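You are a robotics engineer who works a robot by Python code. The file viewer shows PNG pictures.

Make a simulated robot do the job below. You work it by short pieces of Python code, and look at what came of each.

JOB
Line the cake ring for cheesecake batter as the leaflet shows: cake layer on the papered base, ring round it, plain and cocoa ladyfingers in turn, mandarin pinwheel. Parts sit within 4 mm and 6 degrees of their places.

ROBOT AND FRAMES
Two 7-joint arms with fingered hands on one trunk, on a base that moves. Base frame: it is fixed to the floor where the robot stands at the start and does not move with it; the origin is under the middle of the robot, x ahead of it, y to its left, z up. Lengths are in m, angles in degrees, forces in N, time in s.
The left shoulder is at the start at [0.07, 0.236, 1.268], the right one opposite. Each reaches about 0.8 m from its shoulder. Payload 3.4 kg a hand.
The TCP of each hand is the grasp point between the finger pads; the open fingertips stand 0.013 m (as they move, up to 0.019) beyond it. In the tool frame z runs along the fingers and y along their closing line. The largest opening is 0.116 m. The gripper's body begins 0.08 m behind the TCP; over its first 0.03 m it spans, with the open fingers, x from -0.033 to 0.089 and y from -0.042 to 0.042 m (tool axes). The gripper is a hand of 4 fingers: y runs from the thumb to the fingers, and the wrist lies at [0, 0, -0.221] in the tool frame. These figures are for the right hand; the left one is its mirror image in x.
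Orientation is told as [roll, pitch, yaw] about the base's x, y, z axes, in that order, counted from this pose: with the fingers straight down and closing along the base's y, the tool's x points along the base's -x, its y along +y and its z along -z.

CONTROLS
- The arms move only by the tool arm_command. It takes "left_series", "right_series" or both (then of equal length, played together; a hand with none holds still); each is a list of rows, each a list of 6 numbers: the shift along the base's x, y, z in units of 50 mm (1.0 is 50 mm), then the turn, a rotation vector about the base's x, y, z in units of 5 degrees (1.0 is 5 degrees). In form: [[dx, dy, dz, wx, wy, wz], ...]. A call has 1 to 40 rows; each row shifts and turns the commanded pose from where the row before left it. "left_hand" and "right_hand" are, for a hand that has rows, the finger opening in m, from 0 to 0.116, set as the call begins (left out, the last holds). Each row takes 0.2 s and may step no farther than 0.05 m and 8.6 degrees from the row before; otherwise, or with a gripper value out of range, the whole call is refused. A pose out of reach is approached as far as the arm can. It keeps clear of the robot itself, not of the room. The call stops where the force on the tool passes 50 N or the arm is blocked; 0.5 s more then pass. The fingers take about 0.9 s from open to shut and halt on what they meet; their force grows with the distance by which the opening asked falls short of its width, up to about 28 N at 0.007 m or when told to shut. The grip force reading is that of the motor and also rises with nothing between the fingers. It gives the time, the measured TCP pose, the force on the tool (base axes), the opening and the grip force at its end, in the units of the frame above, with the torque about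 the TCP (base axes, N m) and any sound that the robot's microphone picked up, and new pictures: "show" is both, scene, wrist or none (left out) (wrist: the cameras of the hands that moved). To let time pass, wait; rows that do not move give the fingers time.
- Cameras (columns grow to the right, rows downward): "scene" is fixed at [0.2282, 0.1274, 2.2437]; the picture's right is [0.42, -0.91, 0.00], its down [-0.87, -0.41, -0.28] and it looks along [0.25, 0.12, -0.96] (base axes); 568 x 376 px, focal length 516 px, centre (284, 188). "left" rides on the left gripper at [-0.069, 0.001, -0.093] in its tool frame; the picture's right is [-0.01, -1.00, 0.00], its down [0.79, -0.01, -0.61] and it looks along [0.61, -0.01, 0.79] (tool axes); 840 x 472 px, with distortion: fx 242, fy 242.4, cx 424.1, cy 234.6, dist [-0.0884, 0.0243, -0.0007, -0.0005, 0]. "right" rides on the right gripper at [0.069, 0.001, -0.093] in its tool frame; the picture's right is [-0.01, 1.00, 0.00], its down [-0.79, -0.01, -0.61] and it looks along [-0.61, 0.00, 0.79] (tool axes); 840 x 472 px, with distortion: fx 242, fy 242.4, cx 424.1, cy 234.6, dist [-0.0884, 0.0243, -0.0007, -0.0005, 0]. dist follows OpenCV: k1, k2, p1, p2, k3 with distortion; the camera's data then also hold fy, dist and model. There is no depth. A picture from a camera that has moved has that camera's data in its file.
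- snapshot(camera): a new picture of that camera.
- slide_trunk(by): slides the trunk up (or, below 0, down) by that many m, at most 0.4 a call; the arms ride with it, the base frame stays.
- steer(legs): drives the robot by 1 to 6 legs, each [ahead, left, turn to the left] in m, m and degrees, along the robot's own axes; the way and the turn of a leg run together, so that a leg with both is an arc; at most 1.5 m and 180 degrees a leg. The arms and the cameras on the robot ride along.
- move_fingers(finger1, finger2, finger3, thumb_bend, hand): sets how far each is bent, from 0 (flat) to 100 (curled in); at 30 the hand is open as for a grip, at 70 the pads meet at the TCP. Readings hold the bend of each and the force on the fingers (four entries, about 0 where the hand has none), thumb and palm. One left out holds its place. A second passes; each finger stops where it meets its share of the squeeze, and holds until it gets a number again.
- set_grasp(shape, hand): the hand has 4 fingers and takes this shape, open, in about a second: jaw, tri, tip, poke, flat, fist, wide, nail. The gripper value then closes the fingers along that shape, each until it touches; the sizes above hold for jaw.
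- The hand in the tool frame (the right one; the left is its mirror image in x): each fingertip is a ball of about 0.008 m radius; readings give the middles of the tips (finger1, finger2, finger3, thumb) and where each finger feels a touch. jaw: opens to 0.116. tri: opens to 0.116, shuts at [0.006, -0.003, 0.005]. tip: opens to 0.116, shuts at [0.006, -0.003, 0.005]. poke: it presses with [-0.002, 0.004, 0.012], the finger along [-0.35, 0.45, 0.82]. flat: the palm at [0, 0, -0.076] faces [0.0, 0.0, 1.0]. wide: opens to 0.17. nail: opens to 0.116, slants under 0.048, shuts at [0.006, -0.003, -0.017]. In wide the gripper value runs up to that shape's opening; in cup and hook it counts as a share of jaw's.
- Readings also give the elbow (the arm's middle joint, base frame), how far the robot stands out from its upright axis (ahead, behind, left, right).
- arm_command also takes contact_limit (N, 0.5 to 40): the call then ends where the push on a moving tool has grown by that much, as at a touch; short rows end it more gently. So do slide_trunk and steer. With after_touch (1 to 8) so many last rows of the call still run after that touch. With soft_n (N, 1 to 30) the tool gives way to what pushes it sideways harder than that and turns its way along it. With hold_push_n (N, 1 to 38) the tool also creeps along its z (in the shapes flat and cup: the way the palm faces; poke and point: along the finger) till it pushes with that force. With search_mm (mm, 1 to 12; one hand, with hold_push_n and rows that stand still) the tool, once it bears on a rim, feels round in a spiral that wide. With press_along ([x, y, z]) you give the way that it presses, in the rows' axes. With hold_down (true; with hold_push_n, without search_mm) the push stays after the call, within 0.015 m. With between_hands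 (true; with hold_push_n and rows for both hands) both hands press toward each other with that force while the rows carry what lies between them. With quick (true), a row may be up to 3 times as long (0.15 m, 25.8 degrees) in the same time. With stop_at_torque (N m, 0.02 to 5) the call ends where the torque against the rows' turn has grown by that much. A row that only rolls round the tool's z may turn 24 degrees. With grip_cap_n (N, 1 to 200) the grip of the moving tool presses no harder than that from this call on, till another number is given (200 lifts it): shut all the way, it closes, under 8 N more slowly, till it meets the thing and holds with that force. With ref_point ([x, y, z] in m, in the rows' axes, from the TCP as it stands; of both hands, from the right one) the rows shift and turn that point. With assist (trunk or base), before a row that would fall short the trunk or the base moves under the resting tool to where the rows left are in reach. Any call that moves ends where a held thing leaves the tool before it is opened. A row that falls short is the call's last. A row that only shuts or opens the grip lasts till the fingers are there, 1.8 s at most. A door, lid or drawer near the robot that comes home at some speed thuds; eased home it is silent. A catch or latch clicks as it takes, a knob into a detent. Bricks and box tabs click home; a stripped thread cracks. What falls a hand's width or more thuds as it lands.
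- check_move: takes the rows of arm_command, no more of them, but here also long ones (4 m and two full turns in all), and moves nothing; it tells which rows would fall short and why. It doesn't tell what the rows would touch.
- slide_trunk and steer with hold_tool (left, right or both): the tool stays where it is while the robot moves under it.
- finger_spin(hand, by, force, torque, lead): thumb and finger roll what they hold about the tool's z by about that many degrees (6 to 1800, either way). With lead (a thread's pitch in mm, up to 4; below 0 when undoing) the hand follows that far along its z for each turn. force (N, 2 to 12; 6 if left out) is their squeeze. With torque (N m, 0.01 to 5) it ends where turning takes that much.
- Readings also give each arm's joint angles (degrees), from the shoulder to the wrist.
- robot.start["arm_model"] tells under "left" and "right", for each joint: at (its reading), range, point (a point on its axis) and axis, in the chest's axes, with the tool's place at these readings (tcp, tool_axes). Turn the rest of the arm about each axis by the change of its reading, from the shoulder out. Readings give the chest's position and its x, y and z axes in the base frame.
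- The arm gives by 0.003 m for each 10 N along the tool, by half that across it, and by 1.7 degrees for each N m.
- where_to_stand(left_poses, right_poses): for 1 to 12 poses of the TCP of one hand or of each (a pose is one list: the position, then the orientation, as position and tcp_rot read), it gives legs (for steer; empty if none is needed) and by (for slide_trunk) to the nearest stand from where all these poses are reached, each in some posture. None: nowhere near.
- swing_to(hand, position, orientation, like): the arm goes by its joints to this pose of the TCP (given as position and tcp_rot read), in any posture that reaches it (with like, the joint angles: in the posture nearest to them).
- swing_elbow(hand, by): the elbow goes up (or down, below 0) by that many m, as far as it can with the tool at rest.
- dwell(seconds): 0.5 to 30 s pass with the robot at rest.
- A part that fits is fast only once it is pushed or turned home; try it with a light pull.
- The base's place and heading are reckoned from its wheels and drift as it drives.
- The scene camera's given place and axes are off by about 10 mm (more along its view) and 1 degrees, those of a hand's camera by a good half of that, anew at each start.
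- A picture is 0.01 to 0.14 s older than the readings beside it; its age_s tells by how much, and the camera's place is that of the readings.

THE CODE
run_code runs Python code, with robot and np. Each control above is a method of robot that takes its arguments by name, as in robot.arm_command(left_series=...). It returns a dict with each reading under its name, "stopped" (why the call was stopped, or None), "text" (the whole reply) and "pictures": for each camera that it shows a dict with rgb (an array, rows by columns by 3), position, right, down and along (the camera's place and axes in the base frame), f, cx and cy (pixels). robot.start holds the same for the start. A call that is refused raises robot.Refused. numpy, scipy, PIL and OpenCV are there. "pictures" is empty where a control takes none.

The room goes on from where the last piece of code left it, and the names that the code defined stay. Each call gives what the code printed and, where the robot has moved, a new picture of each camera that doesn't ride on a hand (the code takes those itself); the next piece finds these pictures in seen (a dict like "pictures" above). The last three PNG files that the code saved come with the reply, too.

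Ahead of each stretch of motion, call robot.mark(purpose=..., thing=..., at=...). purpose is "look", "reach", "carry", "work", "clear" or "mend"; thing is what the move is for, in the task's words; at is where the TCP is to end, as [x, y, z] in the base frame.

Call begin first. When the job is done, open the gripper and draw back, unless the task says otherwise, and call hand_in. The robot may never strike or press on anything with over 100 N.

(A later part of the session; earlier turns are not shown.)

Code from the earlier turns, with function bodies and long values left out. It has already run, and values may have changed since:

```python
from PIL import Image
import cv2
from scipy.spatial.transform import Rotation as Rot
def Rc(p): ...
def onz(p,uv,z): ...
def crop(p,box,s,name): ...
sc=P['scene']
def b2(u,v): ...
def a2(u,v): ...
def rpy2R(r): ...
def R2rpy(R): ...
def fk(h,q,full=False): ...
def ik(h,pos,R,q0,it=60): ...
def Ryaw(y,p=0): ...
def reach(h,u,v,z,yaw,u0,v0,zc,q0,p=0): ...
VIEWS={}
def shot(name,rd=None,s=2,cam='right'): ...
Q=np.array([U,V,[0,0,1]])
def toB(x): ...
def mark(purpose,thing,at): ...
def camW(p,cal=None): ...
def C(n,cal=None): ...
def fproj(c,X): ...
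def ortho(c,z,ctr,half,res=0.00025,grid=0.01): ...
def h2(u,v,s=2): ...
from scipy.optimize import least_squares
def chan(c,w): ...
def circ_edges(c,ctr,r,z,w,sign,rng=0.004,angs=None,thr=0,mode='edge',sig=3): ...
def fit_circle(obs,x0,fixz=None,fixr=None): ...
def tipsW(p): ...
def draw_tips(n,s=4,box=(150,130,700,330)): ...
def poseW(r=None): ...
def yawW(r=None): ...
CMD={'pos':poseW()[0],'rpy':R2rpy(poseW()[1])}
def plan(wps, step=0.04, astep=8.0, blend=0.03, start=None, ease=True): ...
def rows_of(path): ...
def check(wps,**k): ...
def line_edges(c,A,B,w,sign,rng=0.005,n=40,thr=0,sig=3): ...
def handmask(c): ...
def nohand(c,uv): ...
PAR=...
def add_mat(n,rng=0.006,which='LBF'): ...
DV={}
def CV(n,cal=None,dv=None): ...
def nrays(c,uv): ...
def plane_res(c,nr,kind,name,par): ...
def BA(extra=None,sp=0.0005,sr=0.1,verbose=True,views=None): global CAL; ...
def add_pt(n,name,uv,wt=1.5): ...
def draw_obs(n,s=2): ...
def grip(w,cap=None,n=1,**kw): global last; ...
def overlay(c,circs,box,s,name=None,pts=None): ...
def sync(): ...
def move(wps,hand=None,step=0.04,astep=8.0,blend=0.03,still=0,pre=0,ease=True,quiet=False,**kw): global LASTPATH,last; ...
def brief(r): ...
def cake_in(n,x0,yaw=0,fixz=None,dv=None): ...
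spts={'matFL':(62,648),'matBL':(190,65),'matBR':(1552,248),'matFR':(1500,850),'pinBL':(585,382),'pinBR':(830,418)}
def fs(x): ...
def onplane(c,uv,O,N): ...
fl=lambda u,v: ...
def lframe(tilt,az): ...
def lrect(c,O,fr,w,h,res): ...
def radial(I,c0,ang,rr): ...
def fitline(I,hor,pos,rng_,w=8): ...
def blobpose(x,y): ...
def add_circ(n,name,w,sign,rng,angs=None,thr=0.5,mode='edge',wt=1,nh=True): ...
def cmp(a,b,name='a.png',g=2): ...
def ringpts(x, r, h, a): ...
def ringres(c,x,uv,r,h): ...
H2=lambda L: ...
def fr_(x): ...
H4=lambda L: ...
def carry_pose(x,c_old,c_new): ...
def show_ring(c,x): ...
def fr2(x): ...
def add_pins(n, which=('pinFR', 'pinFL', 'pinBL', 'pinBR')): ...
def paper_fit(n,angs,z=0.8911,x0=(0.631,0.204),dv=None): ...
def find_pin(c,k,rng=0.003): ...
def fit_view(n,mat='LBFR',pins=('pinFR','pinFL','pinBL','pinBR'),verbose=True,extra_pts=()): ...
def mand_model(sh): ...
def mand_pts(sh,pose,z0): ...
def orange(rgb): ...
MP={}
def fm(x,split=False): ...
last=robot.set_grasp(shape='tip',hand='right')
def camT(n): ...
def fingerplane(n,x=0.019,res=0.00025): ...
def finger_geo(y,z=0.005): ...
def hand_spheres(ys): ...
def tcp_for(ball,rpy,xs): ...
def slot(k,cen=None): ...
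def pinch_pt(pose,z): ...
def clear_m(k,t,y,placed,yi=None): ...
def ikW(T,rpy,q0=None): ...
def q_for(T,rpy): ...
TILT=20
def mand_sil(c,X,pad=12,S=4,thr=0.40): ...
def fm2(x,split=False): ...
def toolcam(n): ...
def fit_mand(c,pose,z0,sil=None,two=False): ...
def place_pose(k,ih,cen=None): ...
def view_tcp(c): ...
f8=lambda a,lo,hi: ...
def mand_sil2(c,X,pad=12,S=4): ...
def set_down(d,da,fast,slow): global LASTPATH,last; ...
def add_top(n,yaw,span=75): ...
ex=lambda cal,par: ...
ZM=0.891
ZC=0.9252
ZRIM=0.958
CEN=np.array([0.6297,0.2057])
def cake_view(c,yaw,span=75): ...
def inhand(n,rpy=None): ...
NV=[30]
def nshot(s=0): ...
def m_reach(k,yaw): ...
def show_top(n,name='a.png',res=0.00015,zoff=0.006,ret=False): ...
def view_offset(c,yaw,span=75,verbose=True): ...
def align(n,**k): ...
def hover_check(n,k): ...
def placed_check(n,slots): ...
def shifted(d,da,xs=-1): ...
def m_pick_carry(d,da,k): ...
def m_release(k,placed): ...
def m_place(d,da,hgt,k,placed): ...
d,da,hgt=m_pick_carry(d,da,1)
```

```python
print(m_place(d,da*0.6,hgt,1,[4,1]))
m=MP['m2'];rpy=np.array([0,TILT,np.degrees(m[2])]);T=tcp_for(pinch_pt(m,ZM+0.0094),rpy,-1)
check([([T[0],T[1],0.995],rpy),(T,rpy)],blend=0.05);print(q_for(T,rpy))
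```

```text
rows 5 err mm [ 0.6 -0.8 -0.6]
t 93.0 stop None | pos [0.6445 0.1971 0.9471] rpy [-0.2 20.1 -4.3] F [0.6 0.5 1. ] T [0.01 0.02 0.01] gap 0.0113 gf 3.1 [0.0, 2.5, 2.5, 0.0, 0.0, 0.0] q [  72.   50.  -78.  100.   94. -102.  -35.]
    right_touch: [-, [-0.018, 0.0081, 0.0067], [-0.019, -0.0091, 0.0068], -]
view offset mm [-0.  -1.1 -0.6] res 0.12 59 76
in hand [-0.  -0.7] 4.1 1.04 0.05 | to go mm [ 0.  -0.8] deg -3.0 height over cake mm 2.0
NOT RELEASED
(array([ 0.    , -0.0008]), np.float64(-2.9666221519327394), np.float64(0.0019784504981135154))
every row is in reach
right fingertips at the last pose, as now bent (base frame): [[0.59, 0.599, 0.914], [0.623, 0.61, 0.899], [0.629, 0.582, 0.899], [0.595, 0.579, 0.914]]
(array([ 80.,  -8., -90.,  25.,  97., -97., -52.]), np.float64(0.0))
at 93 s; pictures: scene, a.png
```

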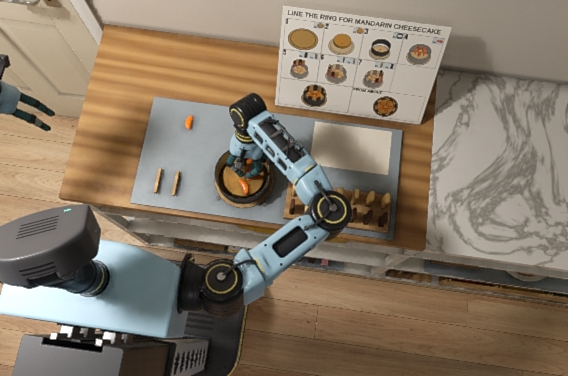

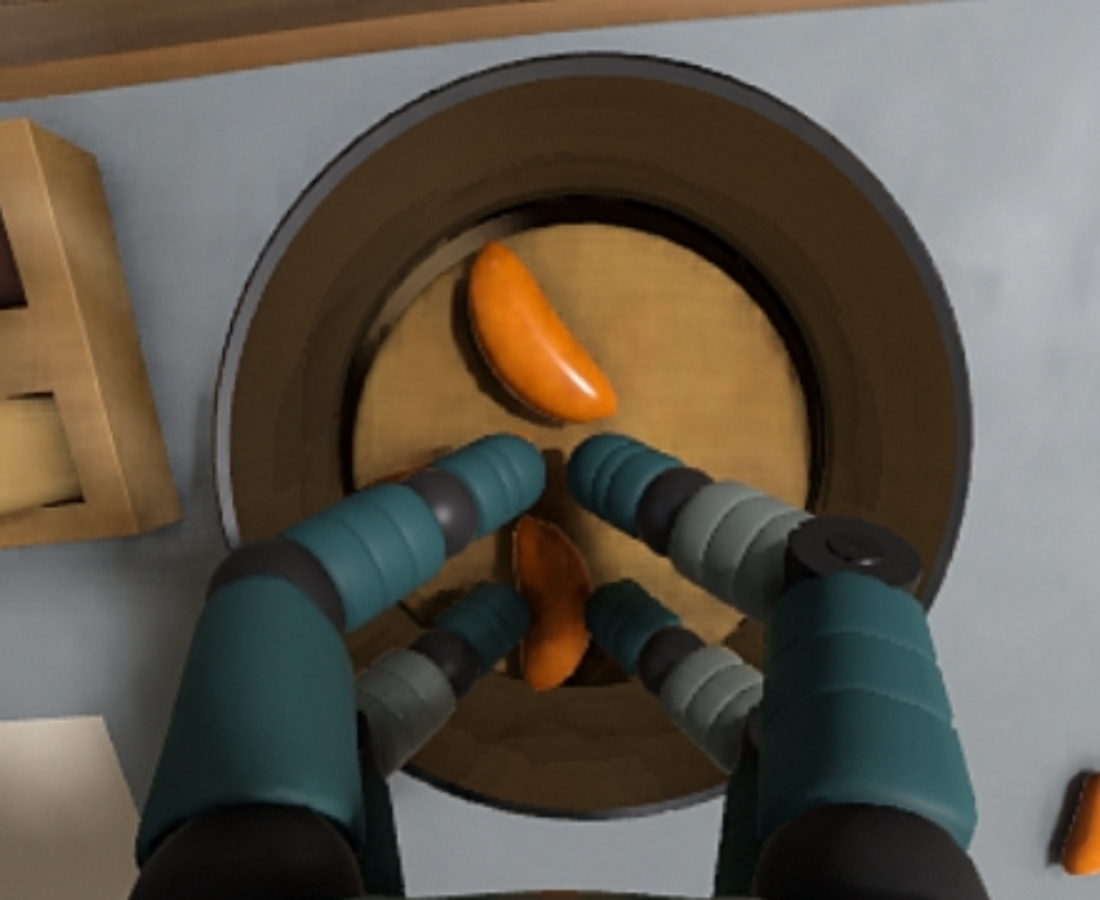

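```python
IHG={}
_inhand=inhand
def inhand(n,rpy=None):
    r=_inhand(n)
    if r[1]<0.45: IHG['r']=r
    elif 'r' in IHG: print('(poor fit',r[1],np.round((r[0][:2]-IHG['r'][0][:2])*1000,1),round(np.degrees(r[0][2]-IHG['r'][0][2]),1),'-> last good one)');r=IHG['r']
    return r
m_release(1,[4,1])
Image.open('a.png').save('b.png')
IHG.clear()
d,da,n=m_reach('m2',np.degrees(MP['m2'][2]))
assert np.abs(d[:2]).max()<0.004 and abs(da)<4
d,da,hgt=m_pick_carry(d,da,2)
```

```text
t 93.8 stop None | pos [0.6445 0.1969 0.9467] rpy [-0.2 20.1 -4.4] F [-0.3 -0.6  0.2] T [0.   0.04 0.01] gap 0.0188 gf 0.1 [0.0, 0.1, 0.1, 0.0, 0.1, 0.0] q [  72.   50.  -78.  100.   94. -102.  -35.]
tips [[0.0189, 0.0172, 0.0051], [-0.0184, 0.018, 0.0044], [-0.0191, -0.0171, 0.0049], [0.0181, -0.017, 0.0047]]
rows 4 err mm [-0.2  1.2 -1.3]
t 95.1 stop None | pos [0.6398 0.1995 0.9937] rpy [-0.2 19.9 -4.4] F [0.3 0.1 0.4] T [ 0.03 -0.02 -0.02] gap 0.0189 gf 0.0 [0.1, 0.1, 0.0, 0.0, 0.0, 0.0] q [  76.   51.  -74.  102.   99. -108.  -32.]
view offset mm [ 0.7  0.4 -0.1] res 0.15 58 76
slot 4 off along/across mm 0.2 -0.0 deg 0.2 fit 0.33 0.37
slot 1 off along/across mm -0.7 0.3 deg 2.4 fit 0.19 -0.1
every row is in reach
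rows 8 err mm [ 0.6  3.2 -0.4]
t 97.2 stop None | pos [0.7582 0.3922 0.9252] rpy [-0.3 19.9 -4.6] F [0.4 0.5 1. ] T [-0.06  0.02  0.02] gap 0.0261 gf 0.1 [0.0, 0.0, 0.1, 0.0, 0.0, 0.1] q [  80.   -5.  -83.   32.   91. -100.  -48.]
mandarin [0.7733 0.3869] -4.9 0.44 -0.11 to go mm [ -1.2  -2.7 -13.6] deg -0.1
rows 4 err mm [-1.3  1.2 -2. ]
t 99.2 stop None | pos [0.755  0.3876 0.9103] rpy [-0.3 19.6 -4.7] F [0.6 0.2 1.2] T [ 0.05 -0.05  0.  ] gap 0.0263 gf 0.2 [0.0, 1.7, 0.1, 0.1, 0.0, 0.0] q [ 78.  -2. -83.  35.  90. -99. -47.]
    right_touch: [-, [-0.0235, 0.0229, 0.0138], -, -]
t 104.5 stop None | pos [0.7548 0.3875 0.91  ] rpy [-0.3 19.8 -4.8] F [ 0.9 -0.6  1.7] T [ 0.   -0.05  0.  ] gap 0.0139 gf 3.0 [0.1, 3.0, 2.2, 0.0, 0.0, 0.0] q [ 78.  -3. -83.  35.  90. -99. -47.]
    right_touch: [-, [-0.0212, 0.0109, 0.0069], [-0.0203, -0.008, 0.0076], -]
tips [[0.0191, 0.0099, 0.0028], [-0.0195, 0.015, 0.0039], [-0.0192, -0.0142, 0.0042], [0.0175, -0.0124, 0.0026]]
in hand [ 2.8 -0.7] -0.6 0.34 -0.65
every row is in reach
rows 14 err mm [ 1.2 -0.5 -2.5]
t 108.8 stop None | pos [0.6425 0.2128 0.9603] rpy [-0.3 19.8 69.1] F [-0.4 -0.2  0.3] T [-0.    0.02  0.  ] gap 0.0139 gf 2.8 [0.0, 1.8, 1.7, 0.1, 0.1, 0.0] q [  92.   42. -100.  110.   88. -101.  -90.]
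    right_touch: [-, [-0.02, 0.0084, 0.0062], [-0.0191, -0.009, 0.0068], -]
view offset mm [ 1.1 -0.7 -1.3] res 0.14 44 74
in hand [ 3.3 -0.8] -1.0 0.34 -0.46 | to go mm [-0.6 -0.6] deg 0.7 height over cake mm 16.1
at 109 s; pictures: scene, b.png, a.png
```

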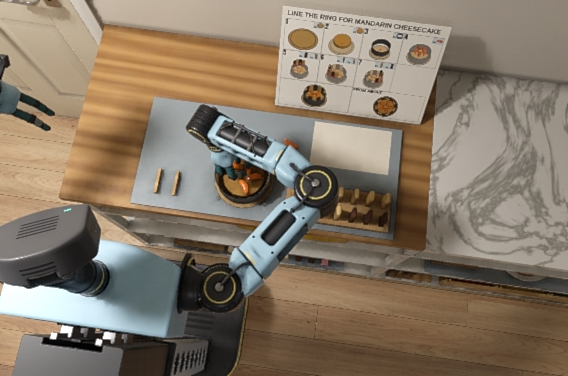

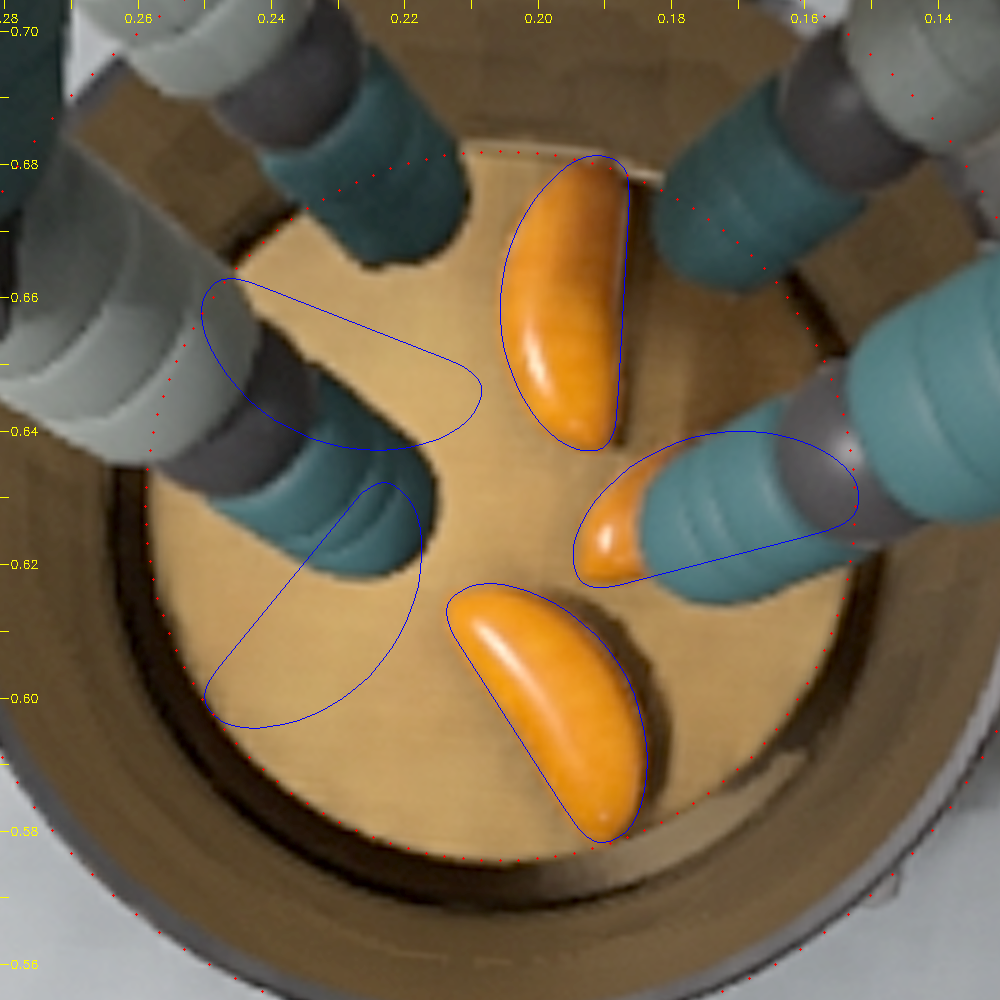

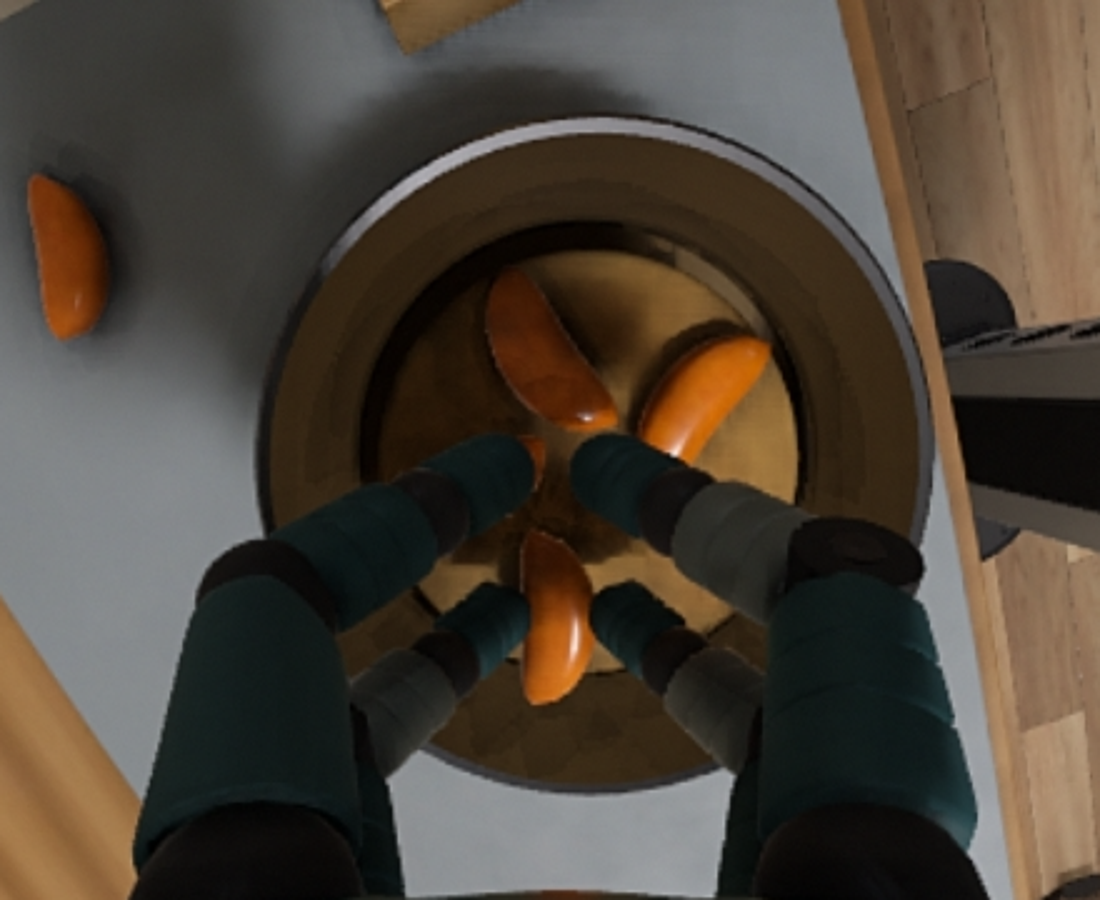

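```python
r=m_place(d,da,hgt,2,[4,0,2]);assert r is None
Image.open('a.png').save('b.png')
IHG.clear()
d,da,n=m_reach('m5',np.degrees(MP['m5'][2]))
Image.fromarray(VIEWS[n]['rgb']).save('c.png')
assert np.abs(d[:2]).max()<0.004 and abs(da)<4
d,da,hgt=m_pick_carry(d,da,3)
```

```text
rows 4 err mm [-1.2 -0.6 -0.5]
t 110.1 stop None | pos [0.6394 0.2114 0.9475] rpy [-0.2 19.9 69.6] F [-0.6 -0.1 -0.1] T [0.02 0.04 0.02] gap 0.0139 gf 2.9 [0.1, 1.8, 1.6, 0.1, 0.1, 0.1] q [  93.   42. -103.  110.   88.  -99.  -91.]
    right_touch: [-, [-0.0203, 0.0091, 0.0053], [-0.0202, -0.0079, 0.007], -]
view offset mm [-0.1 -0.2  0. ] res 0.13 47 74
(poor fit 1.74 [-2.5 -0.6] 1.2 -> last good one)
in hand [ 3.3 -0.8] -1.0 0.34 -0.46 | to go mm [1.3 0.7] deg -0.0 height over cake mm 1.1
t 110.9 stop None | pos [0.6396 0.2115 0.9475] rpy [-0.2 19.9 69.6] F [-0.3  0.7 -1. ] T [-0.01 -0.01  0.01] gap 0.0184 gf 0.0 [0.1, 0.0, 0.1, 0.0, 0.0, 0.0] q [  93.   42. -103.  110.   88.  -99.  -91.]
tips [[0.0192, 0.0169, 0.0053], [-0.0191, 0.0169, 0.0038], [-0.0196, -0.0177, 0.0053], [0.0185, -0.0163, 0.0049]]
rows 4 err mm [-0.2 -0.2 -1.4]
t 112.2 stop None | pos [0.6391 0.2081 0.9936] rpy [-0.3 19.7 69.6] F [ 0.6 -0.9  0.4] T [-0.03 -0.    0.03] gap 0.0185 gf 0.0 [0.0, 0.0, 0.1, 0.1, 0.1, 0.0] q [  97.   43.  -99.  112.   92. -104.  -91.]
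view offset mm [ 0.1 -0.4 -0.6] res 0.19 49 74
slot 4 off along/across mm 8.5 3.1 deg -28.0 fit 1.92 -6.67
slot 0 off along/across mm 3.0 1.1 deg 3.3 fit 1.52 1.94
slot 2 off along/across mm -0.1 0.4 deg -1.7 fit 0.4 0.91
every row is in reach
rows 7 err mm [-2.1 -1.7 -1.4]
t 114.2 stop None | pos [0.7384 0.0765 0.9242] rpy [-0.2 20.  64.6] F [ 0.  -0.3 -0.4] T [0.06 0.05 0.  ] gap 0.0262 gf 0.1 [0.1, 0.1, 0.0, 0.0, 0.0, 0.1] q [  90.   47. -103.   83.   82.  -94. -117.]
mandarin [0.749  0.0926] 64.2 0.31 -0.45 to go mm [  1.3   0.5 -12.5] deg -0.4
rows 4 err mm [-0.5  0.4 -0.4]
t 115.3 stop None | pos [0.7413 0.0792 0.9129] rpy [-0.4 20.  64.1] F [0.2 0.2 0.4] T [0.   0.   0.02] gap 0.0262 gf 0.0 [0.1, 0.0, 0.1, 0.0, 0.0, 0.0] q [  88.   46. -104.   82.   81.  -93. -117.]
t 120.7 stop None | pos [0.7412 0.0795 0.913 ] rpy [-0.4 20.  64.1] F [-0.2 -0.   1. ] T [-0.01 -0.03 -0.02] gap 0.0124 gf 3.3 [0.0, 2.2, 2.5, 0.1, 0.0, 0.1] q [  88.   46. -104.   82.   81.  -93. -117.]
    right_touch: [-, [-0.0186, 0.0085, 0.0056], [-0.019, -0.0084, 0.0072], -]
tips [[0.0187, 0.0089, 0.003], [-0.0193, 0.0132, 0.0032], [-0.0196, -0.0138, 0.0048], [0.0175, -0.011, 0.0028]]
in hand [-0.7 -1.2] 0.5 0.27 -1.47
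every row is in reach
rows 14 err mm [-0.8 -1.6 -1. ]
t 124.0 stop None | pos [0.622  0.2191 0.9618] rpy [ -0.4  19.8 139.9] F [-0.4  0.3  0. ] T [-0.02  0.02  0.04] gap 0.0081 gf 0.1 [0.0, 0.1, 0.1, 0.0, 0.0, 0.1] q [  96.   53. -106.  135.   68.  -90. -146.]
    heard: thud
view offset mm [-0.8 -0.7 -1.8] res 0.16 58 70
Traceback (most recent call last):
  File "code62", line 44, in m_pick_carry
    n=nshot();r=hover_check(n,k);Image.fromarray(VIEWS[n]['rgb'][:360,200:640]).resize((1100,900),Image.BICUBIC).save('a.png');return r
                ~~~~~~~~~~~^^^^^
  File "code62", line 17, in hover_check
    ih,e,o_,b=inhand(n,None);Rz=Rot.from_euler('z',rp[2],degrees=True).as_matrix()[:2,:2]
              ~~~~~~^^^^^^^^
  File "code66", line 5, in inhand
    r=_inhand(n)
  File "code60", line 15, in inhand
    b=Rt@np.array([-0.019,0,0.005]);x,e,o,s_=fit_mand(c,np.array([b[0],-0.001,0.]),-0.0206,two=True);return x,e,o,b
                                    ^^^^^^^^
TypeError: cannot unpack non-iterable NoneType object
at 124 s; pictures: scene, a.png, b.png, c.png
```

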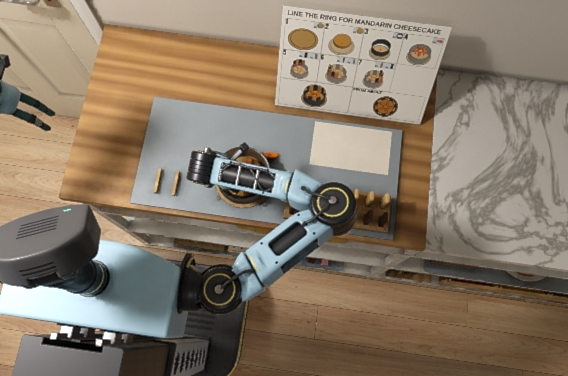

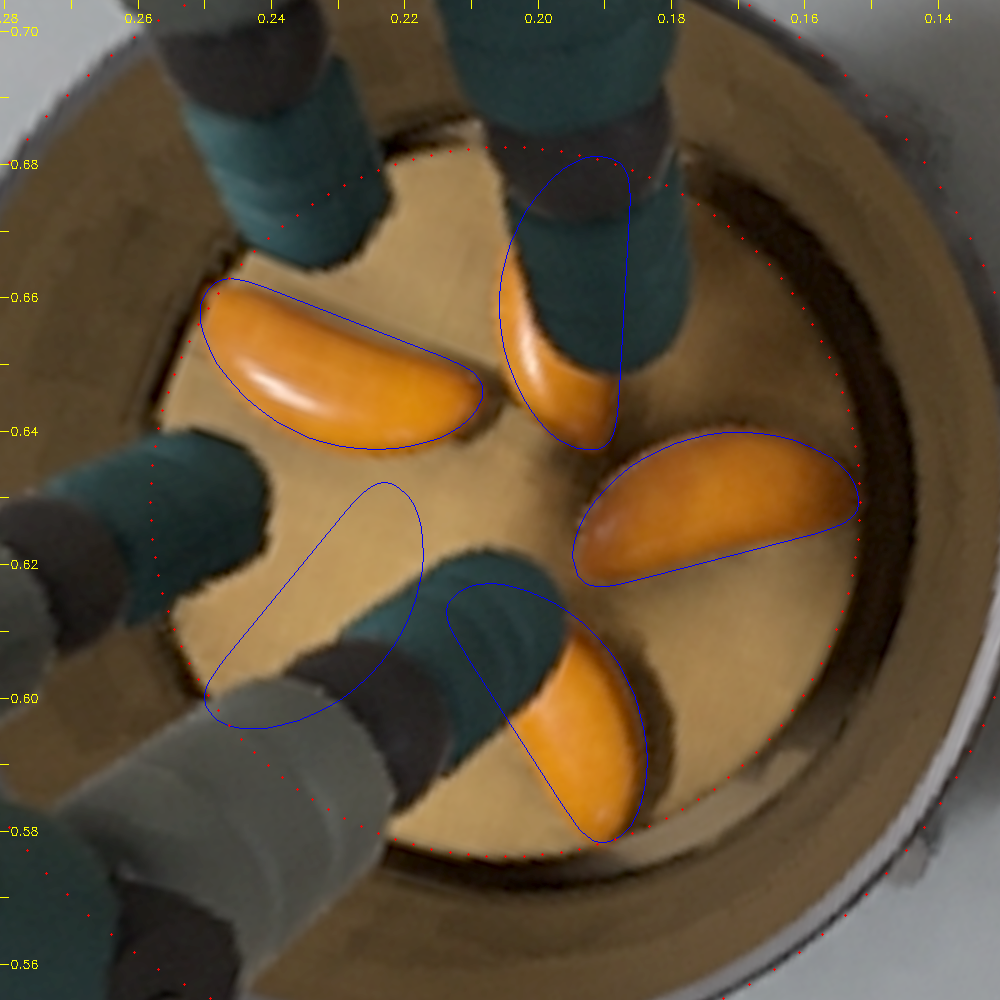

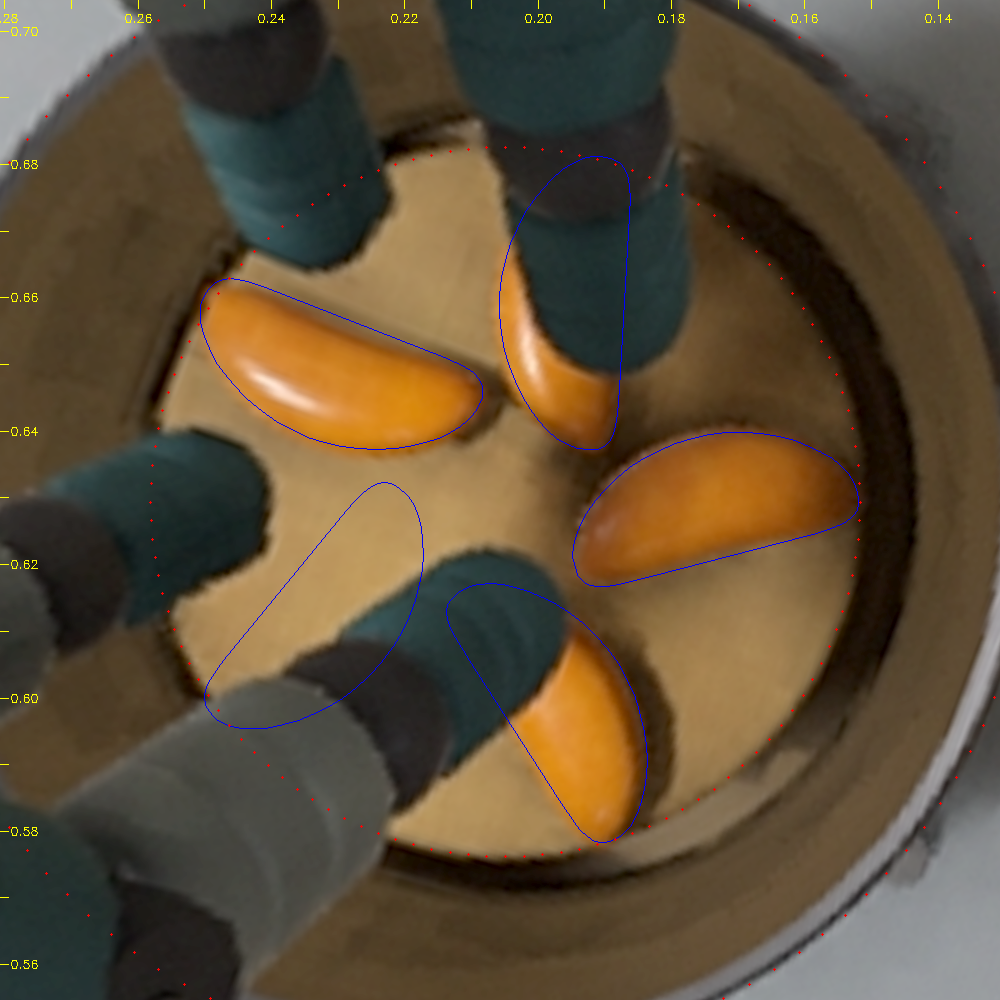

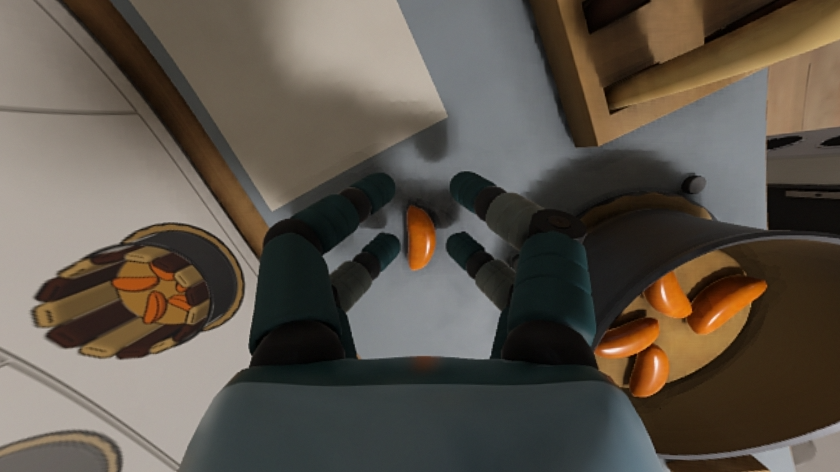

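```python
n='v%d'%NV[0]
Image.fromarray(VIEWS[n]['rgb']).resize((1680,944),Image.BICUBIC).save('a.png')
s_=robot.snapshot(camera='scene')['pictures']['scene'];crop(s_,(200,110,320,220),10,'b.png')
show_top(n,'c.png')
```

```text
at 124 s; pictures: a.png, b.png, c.png
```

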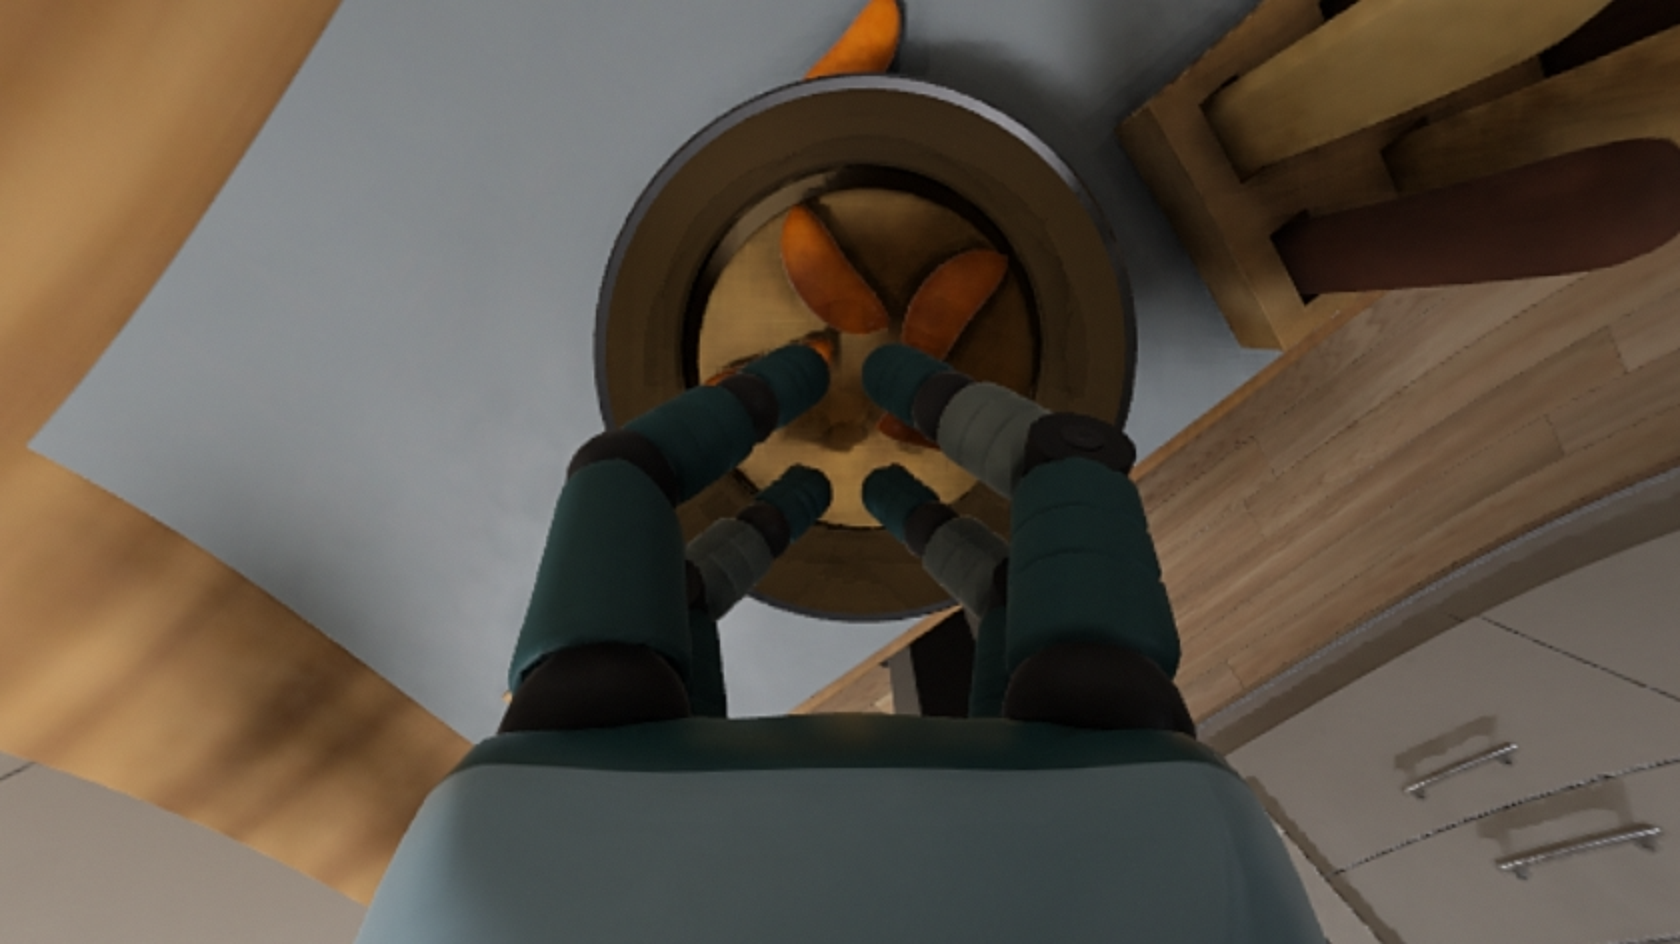

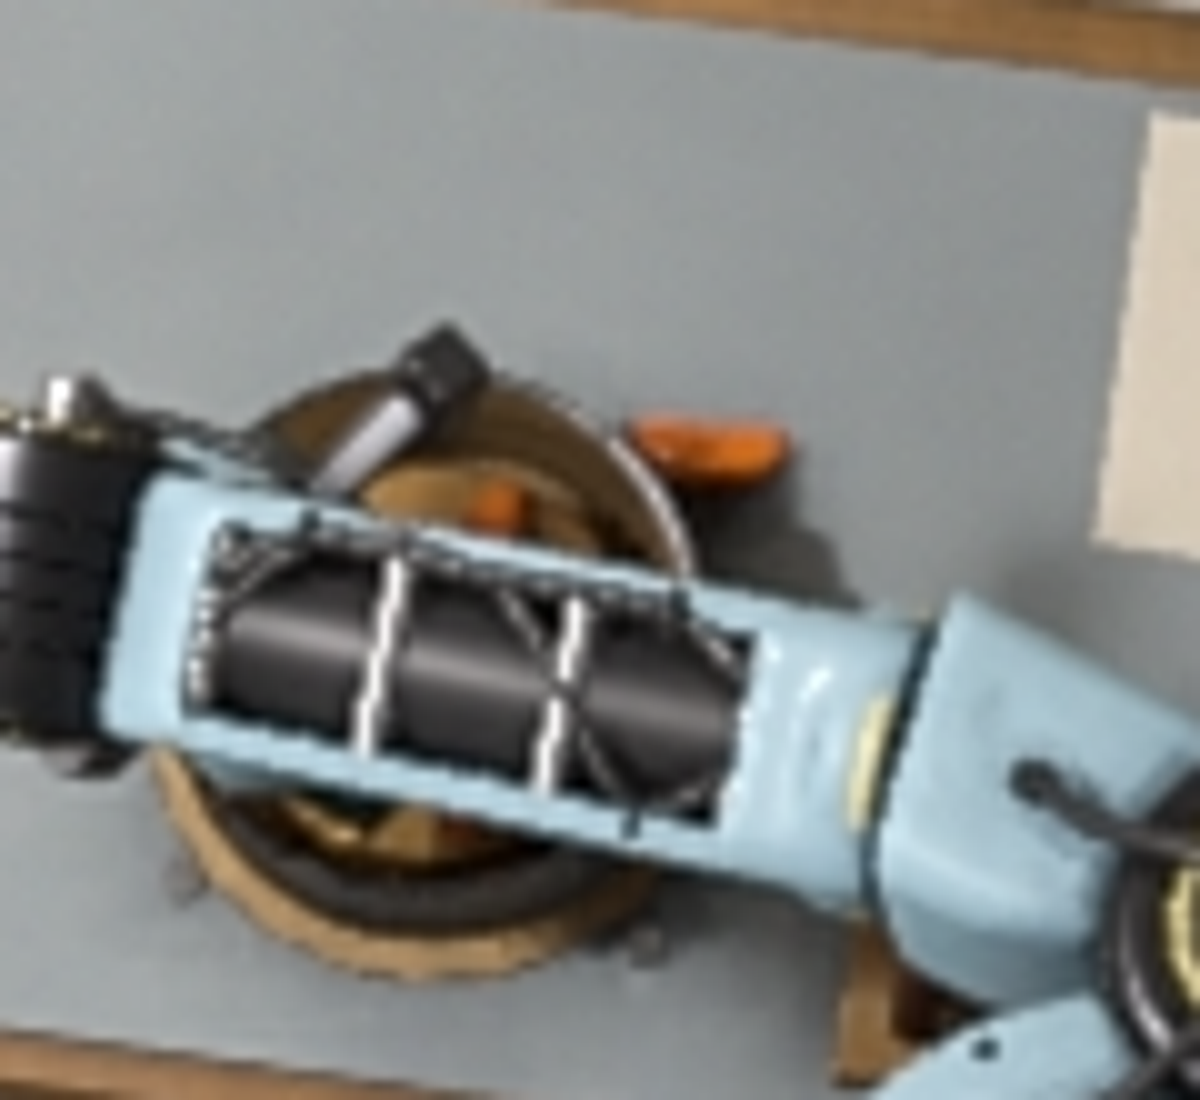

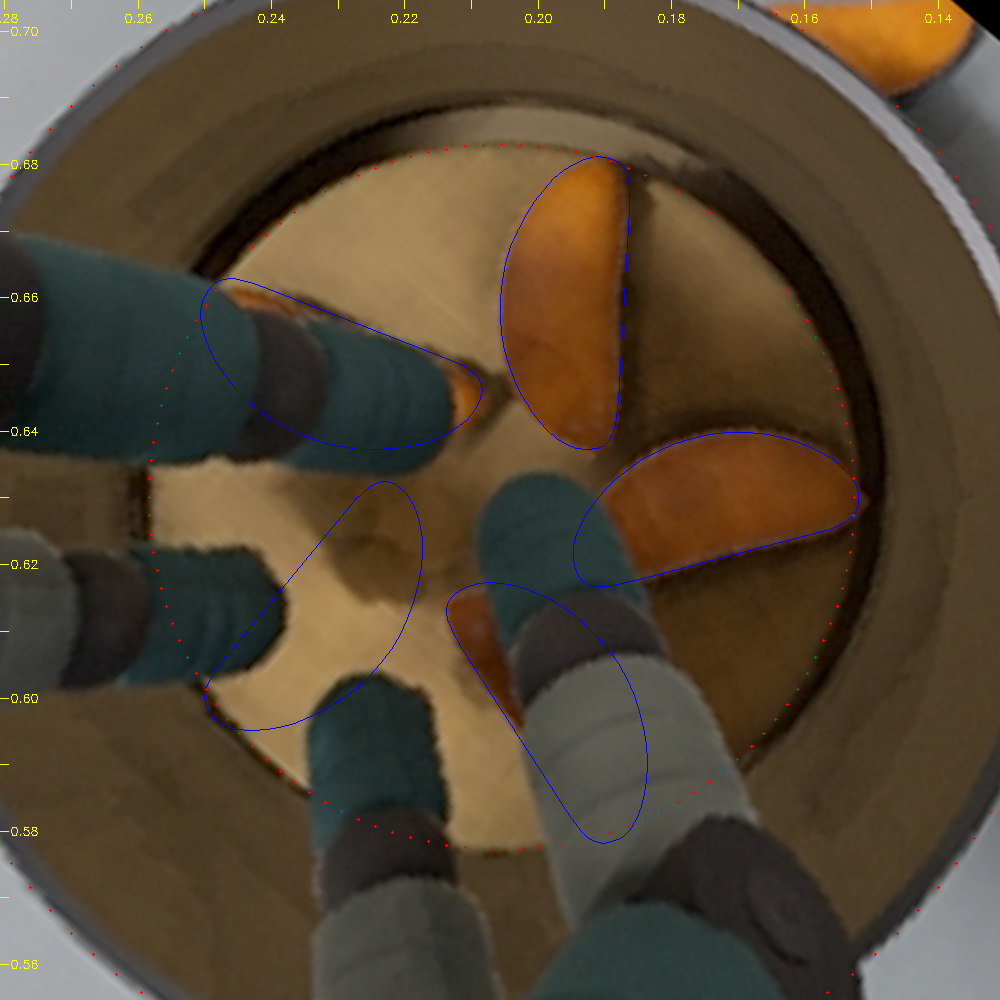

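```python
m=PAR['mat'];known={'matFL':[m[3],m[1],m[4]],'matBL':[m[2],m[1],m[4]],'matBR':[m[2],m[1]-0.72,m[4]],'matFR':[m[3],m[1]-0.72,m[4]],'pinBL':PAR['pinBL'],'pinBR':PAR['pinBR']}
Xs=np.array([known[k] for k in known]+[PAR['pinFL'],PAR['cake'][[0,1,3]]]);uvs=np.array([b2(*spts[k]) for k in known]+[b2(543,622),b2(245,515)])
s=least_squares(fs,np.zeros(6),x_scale=0.01);SCAL=s.x;SC=camW(sc,SCAL)
for uv in [(632,432),(790,440),(715,483),(710,418)]: print(onz(SC,[200+uv[0]/10-.45,110+uv[1]/10-.45],ZM+0.006))
c=CV(n)
for uv in [(808,76),(870,2),(900,30),(885,70)]: print(onz(c,h2(*uv),ZM+0.006))
im,tp=ortho(c,ZM+0.006,(0.70,0.15),0.05,0.0001)
for x,r_ in [(PAR['pinBR'],0.006),(CEN,0.082),(CEN,0.0735)]:
    q=tp(*x[:2]);cv2.circle(im,(int(q[0]),int(q[1])),int(r_/0.0001),(255,0,0),1)
Image.fromarray(im).save('a.png')
```

```text
[0.7115 0.1646 0.897 ]
[0.7155 0.1204 0.897 ]
[0.7    0.1394 0.897 ]
[0.7188 0.1436 0.897 ]
[0.7159 0.1571 0.897 ]
[0.7188 0.1272 0.897 ]
[0.7062 0.1248 0.897 ]
[0.7003 0.1361 0.897 ]
at 124 s; pictures: a.png
```

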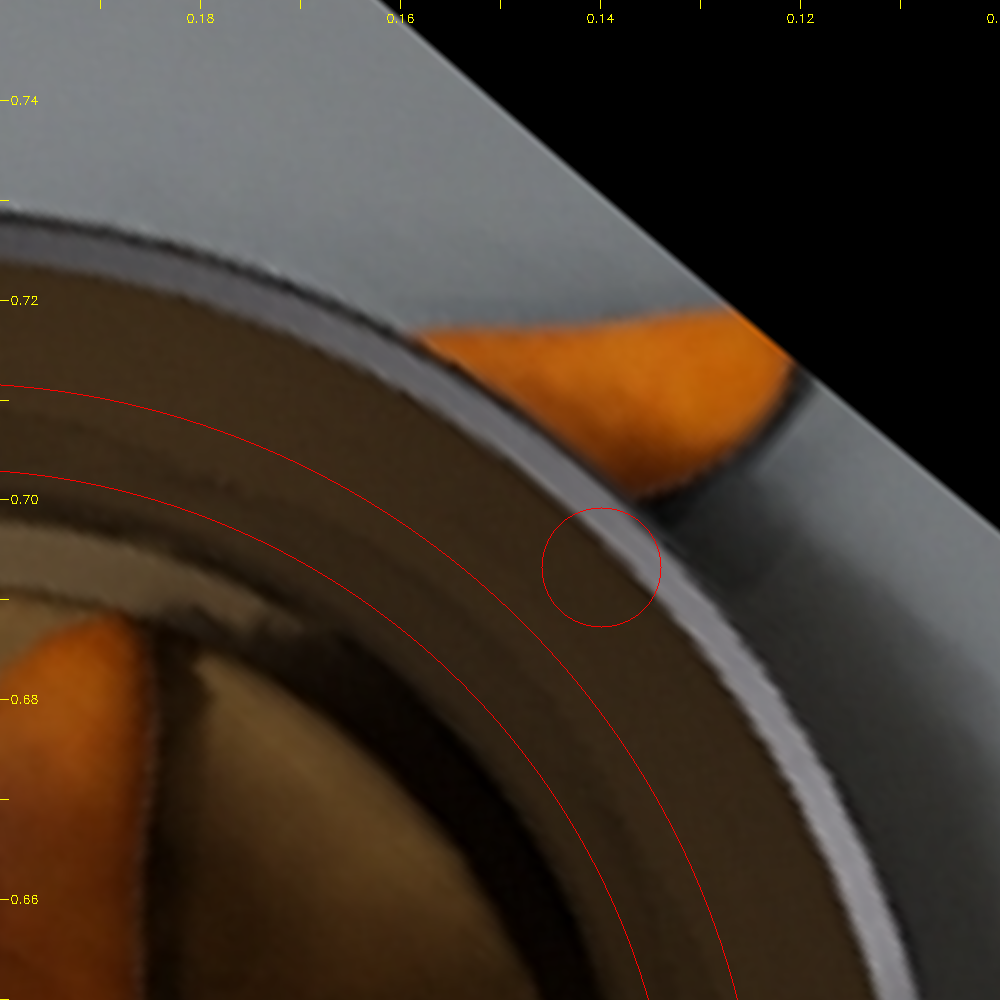

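```python
MP['m5']=np.array([0.7095,0.1415,np.radians(94)])
rpy=np.array([0,TILT,94.]);ydir=rpy2R(rpy)[:,1];ball=np.array([0.6925,0.1405,ZM+0.0094]);T=tcp_for(ball-0.066*ydir,rpy,-1);print(T)
def ring_clear(T,rpy,ys):
    H=hand_spheres(ys);X=T+H[:,:3]@rpy2R(rpy).T;r=np.linalg.norm(X[:,:2]-PAR['ring2'][:2],axis=1);dr=np.maximum(np.abs(r-0.0717)-0.0017,0);dz=np.maximum(X[:,2]-ZRIM,0);return round(float((np.hypot(dr,dz)-H[:,3]).min()*1000),1)
print([ring_clear(T+[0,0,dz],rpy,[0.066]*4) for dz in (0.06,0.04,0.02,0.005)],[ring_clear(T,rpy,[y]*4) for y in (0.055,0.04,0.025,0.015)])
mark('mend','mandarin segment',T+[0,0,0.005])
p0=CMD['pos'].copy()
move([([p0[0]+0.003,p0[1]-0.003,1.0],CMD['rpy'])],step=0.025)
wp=[([T[0]+0.004,T[1],1.0],rpy),(T+[0.002,0,0.03],rpy)]
check(wp,blend=0.015)
move(wp,hand=0.116,blend=0.015)
n=nshot();Image.fromarray(VIEWS[n]['rgb']).resize((1680,944),Image.BICUBIC).save('a.png')
```

```text
[0.7595 0.129  0.9116]
[9.7, 9.5, 8.9, 7.9] [5.5, 7.3, 12.1, 16.9]
rows 3 err mm [-0.5 -1.4 -2. ]
t 125.1 stop None | pos [0.6253 0.2162 0.998 ] rpy [ -0.5  19.8 139.8] F [0.6 0.9 0.4] T [ 0.02 -0.01 -0.01] gap 0.0081 gf 0.1 [0.0, 0.1, 0.0, 0.0, 0.0, 0.0] q [ 101.   54. -101.  135.   76.  -94. -149.]
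every row is in reach
right fingertips at the last pose, as now bent (base frame): [[0.686, 0.323, 0.943], [0.673, 0.356, 0.93], [0.695, 0.365, 0.93], [0.708, 0.332, 0.942]]
rows 9 err mm [-1.8 -1.9 -0.4]
t 127.5 stop None | pos [0.7596 0.1271 0.9412] rpy [-0.5 19.8 93.9] F [-0.2 -0.1 -0.4] T [ 0.02 -0.02 -0.03] gap 0.116 gf 0.0 [0.0, 0.0, 0.0, 0.0, 0.0, 0.1] q [  92.   44. -103.   90.   77.  -92. -136.]
at 127 s; pictures: scene, a.png
```

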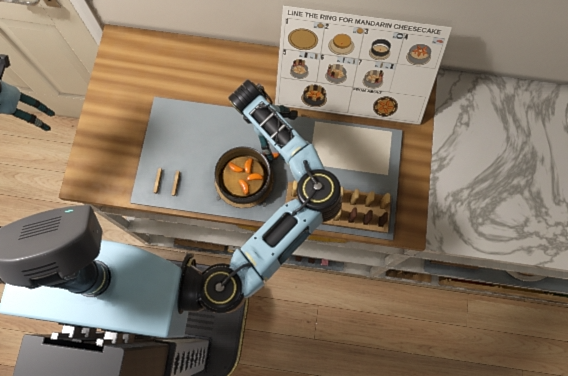

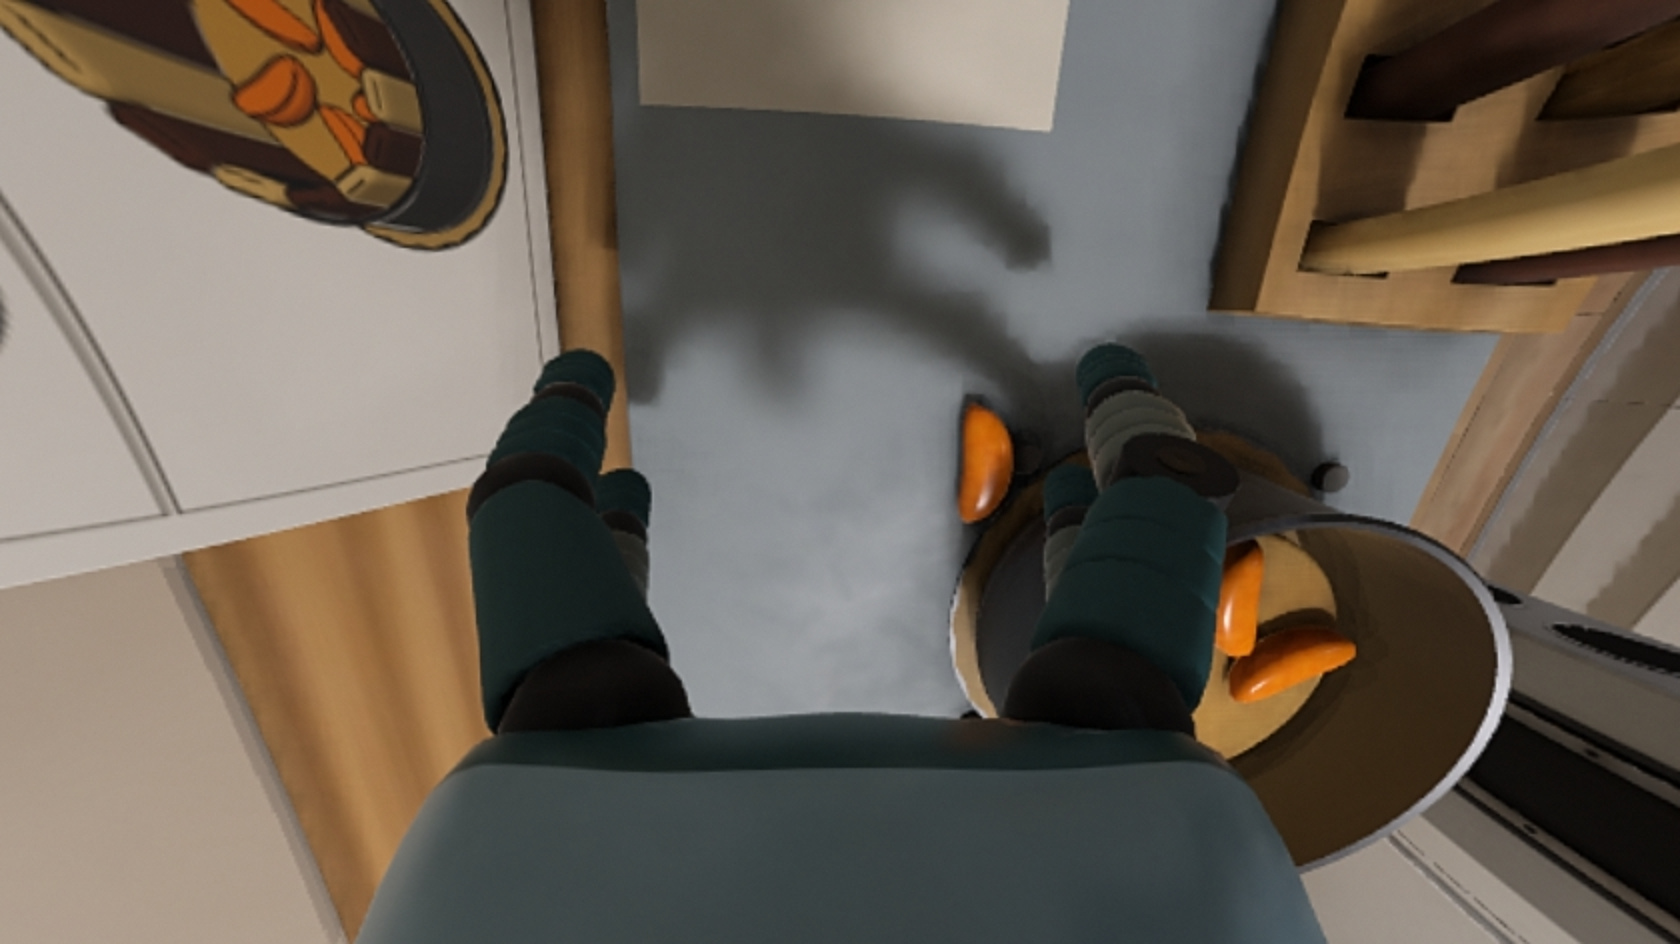

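```python
c=CV(n);x,e,o_,_=fit_mand(c,MP['m5'],ZM);print(x[:2],np.degrees(x[2]),e,o_);MP['m5']=x
Tv,Rt=view_tcp(c);f2=Tv+Rt@[-0.019,0.066,0.005];bk=np.array([-np.sin(x[2]),np.cos(x[2])])
tgt=np.r_[x[:2]+0.0185*bk,ZM+0.0094+0.0045];d=tgt-f2;print(d*1000,np.degrees(x[2])-R2rpy(Rt)[2])
assert np.abs(d[:2]).max()<0.005
o=CMD['rpy'].copy();T=CMD['pos']+d;print('clear',ring_clear(Tv+d,o,[0.066]*4),ring_clear(Tv+d,o,[0.055]*4))
move([(T+[0,0,0.012],o),(T,o)],step=0.008,blend=0.005)
assert max(last['right_finger forces'])<1.5
for w,dz in [(0.09,0.0),(0.06,-0.003),(0.032,0.0)]:
    move([(CMD['pos']+[0,0,dz],o)],hand=w,ease=False,grip_cap_n=3)
n=nshot();Image.fromarray(VIEWS[n]['rgb']).resize((1680,944),Image.BICUBIC).save('a.png')
```

```text
[0.7092 0.1426] 95.40884142520396 0.28 0.3
[ -2.9105   1.9724 -24.584 ] 1.4059076913647317
clear 6.1 3.8
rows 5 err mm [-0.8 -1.4 -1.1]
t 128.9 stop None | pos [0.7578 0.1296 0.9159] rpy [-0.4 19.8 94.1] F [ 0.3 -0.2  0.5] T [-0.01  0.   -0.01] gap 0.116 gf 0.0 [0.1, 0.0, 0.1, 0.0, 0.0, 0.1] q [  91.   43. -106.   90.   76.  -88. -135.]
rows 1 err mm [-0.6 -1.4 -1. ]
t 129.8 stop None | pos [0.758  0.1295 0.916 ] rpy [-0.3 19.7 94.1] F [ 0.4 -0.4  0. ] T [0.02 0.01 0.01] gap 0.0924 gf 0.1 [0.0, 0.1, 0.1, 0.0, 0.1, 0.0] q [  91.   43. -106.   90.   76.  -88. -135.]
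rows 1 err mm [-0.7 -0.6 -2. ]
t 130.6 stop None | pos [0.7578 0.1303 0.912 ] rpy [-0.4 19.7 94.2] F [-0.4  0.2  0.1] T [ 0.    0.   -0.01] gap 0.0669 gf 0.5 [0.0, 0.1, 0.1, 0.0, 0.0, 0.0] q [  91.   43. -106.   89.   76.  -88. -135.]
rows 1 err mm [-0.7 -0.6 -2. ]
t 132.4 stop None | pos [0.7578 0.1303 0.912 ] rpy [-0.4 19.7 94.2] F [0.3 0.  0. ] T [ 0.03 -0.02 -0.02] gap 0.0305 gf 0.1 [0.0, 0.1, 0.0, 0.0, 0.1, 0.0] q [  91.   43. -106.   89.   76.  -88. -135.]
at 132 s; pictures: scene, a.png
```

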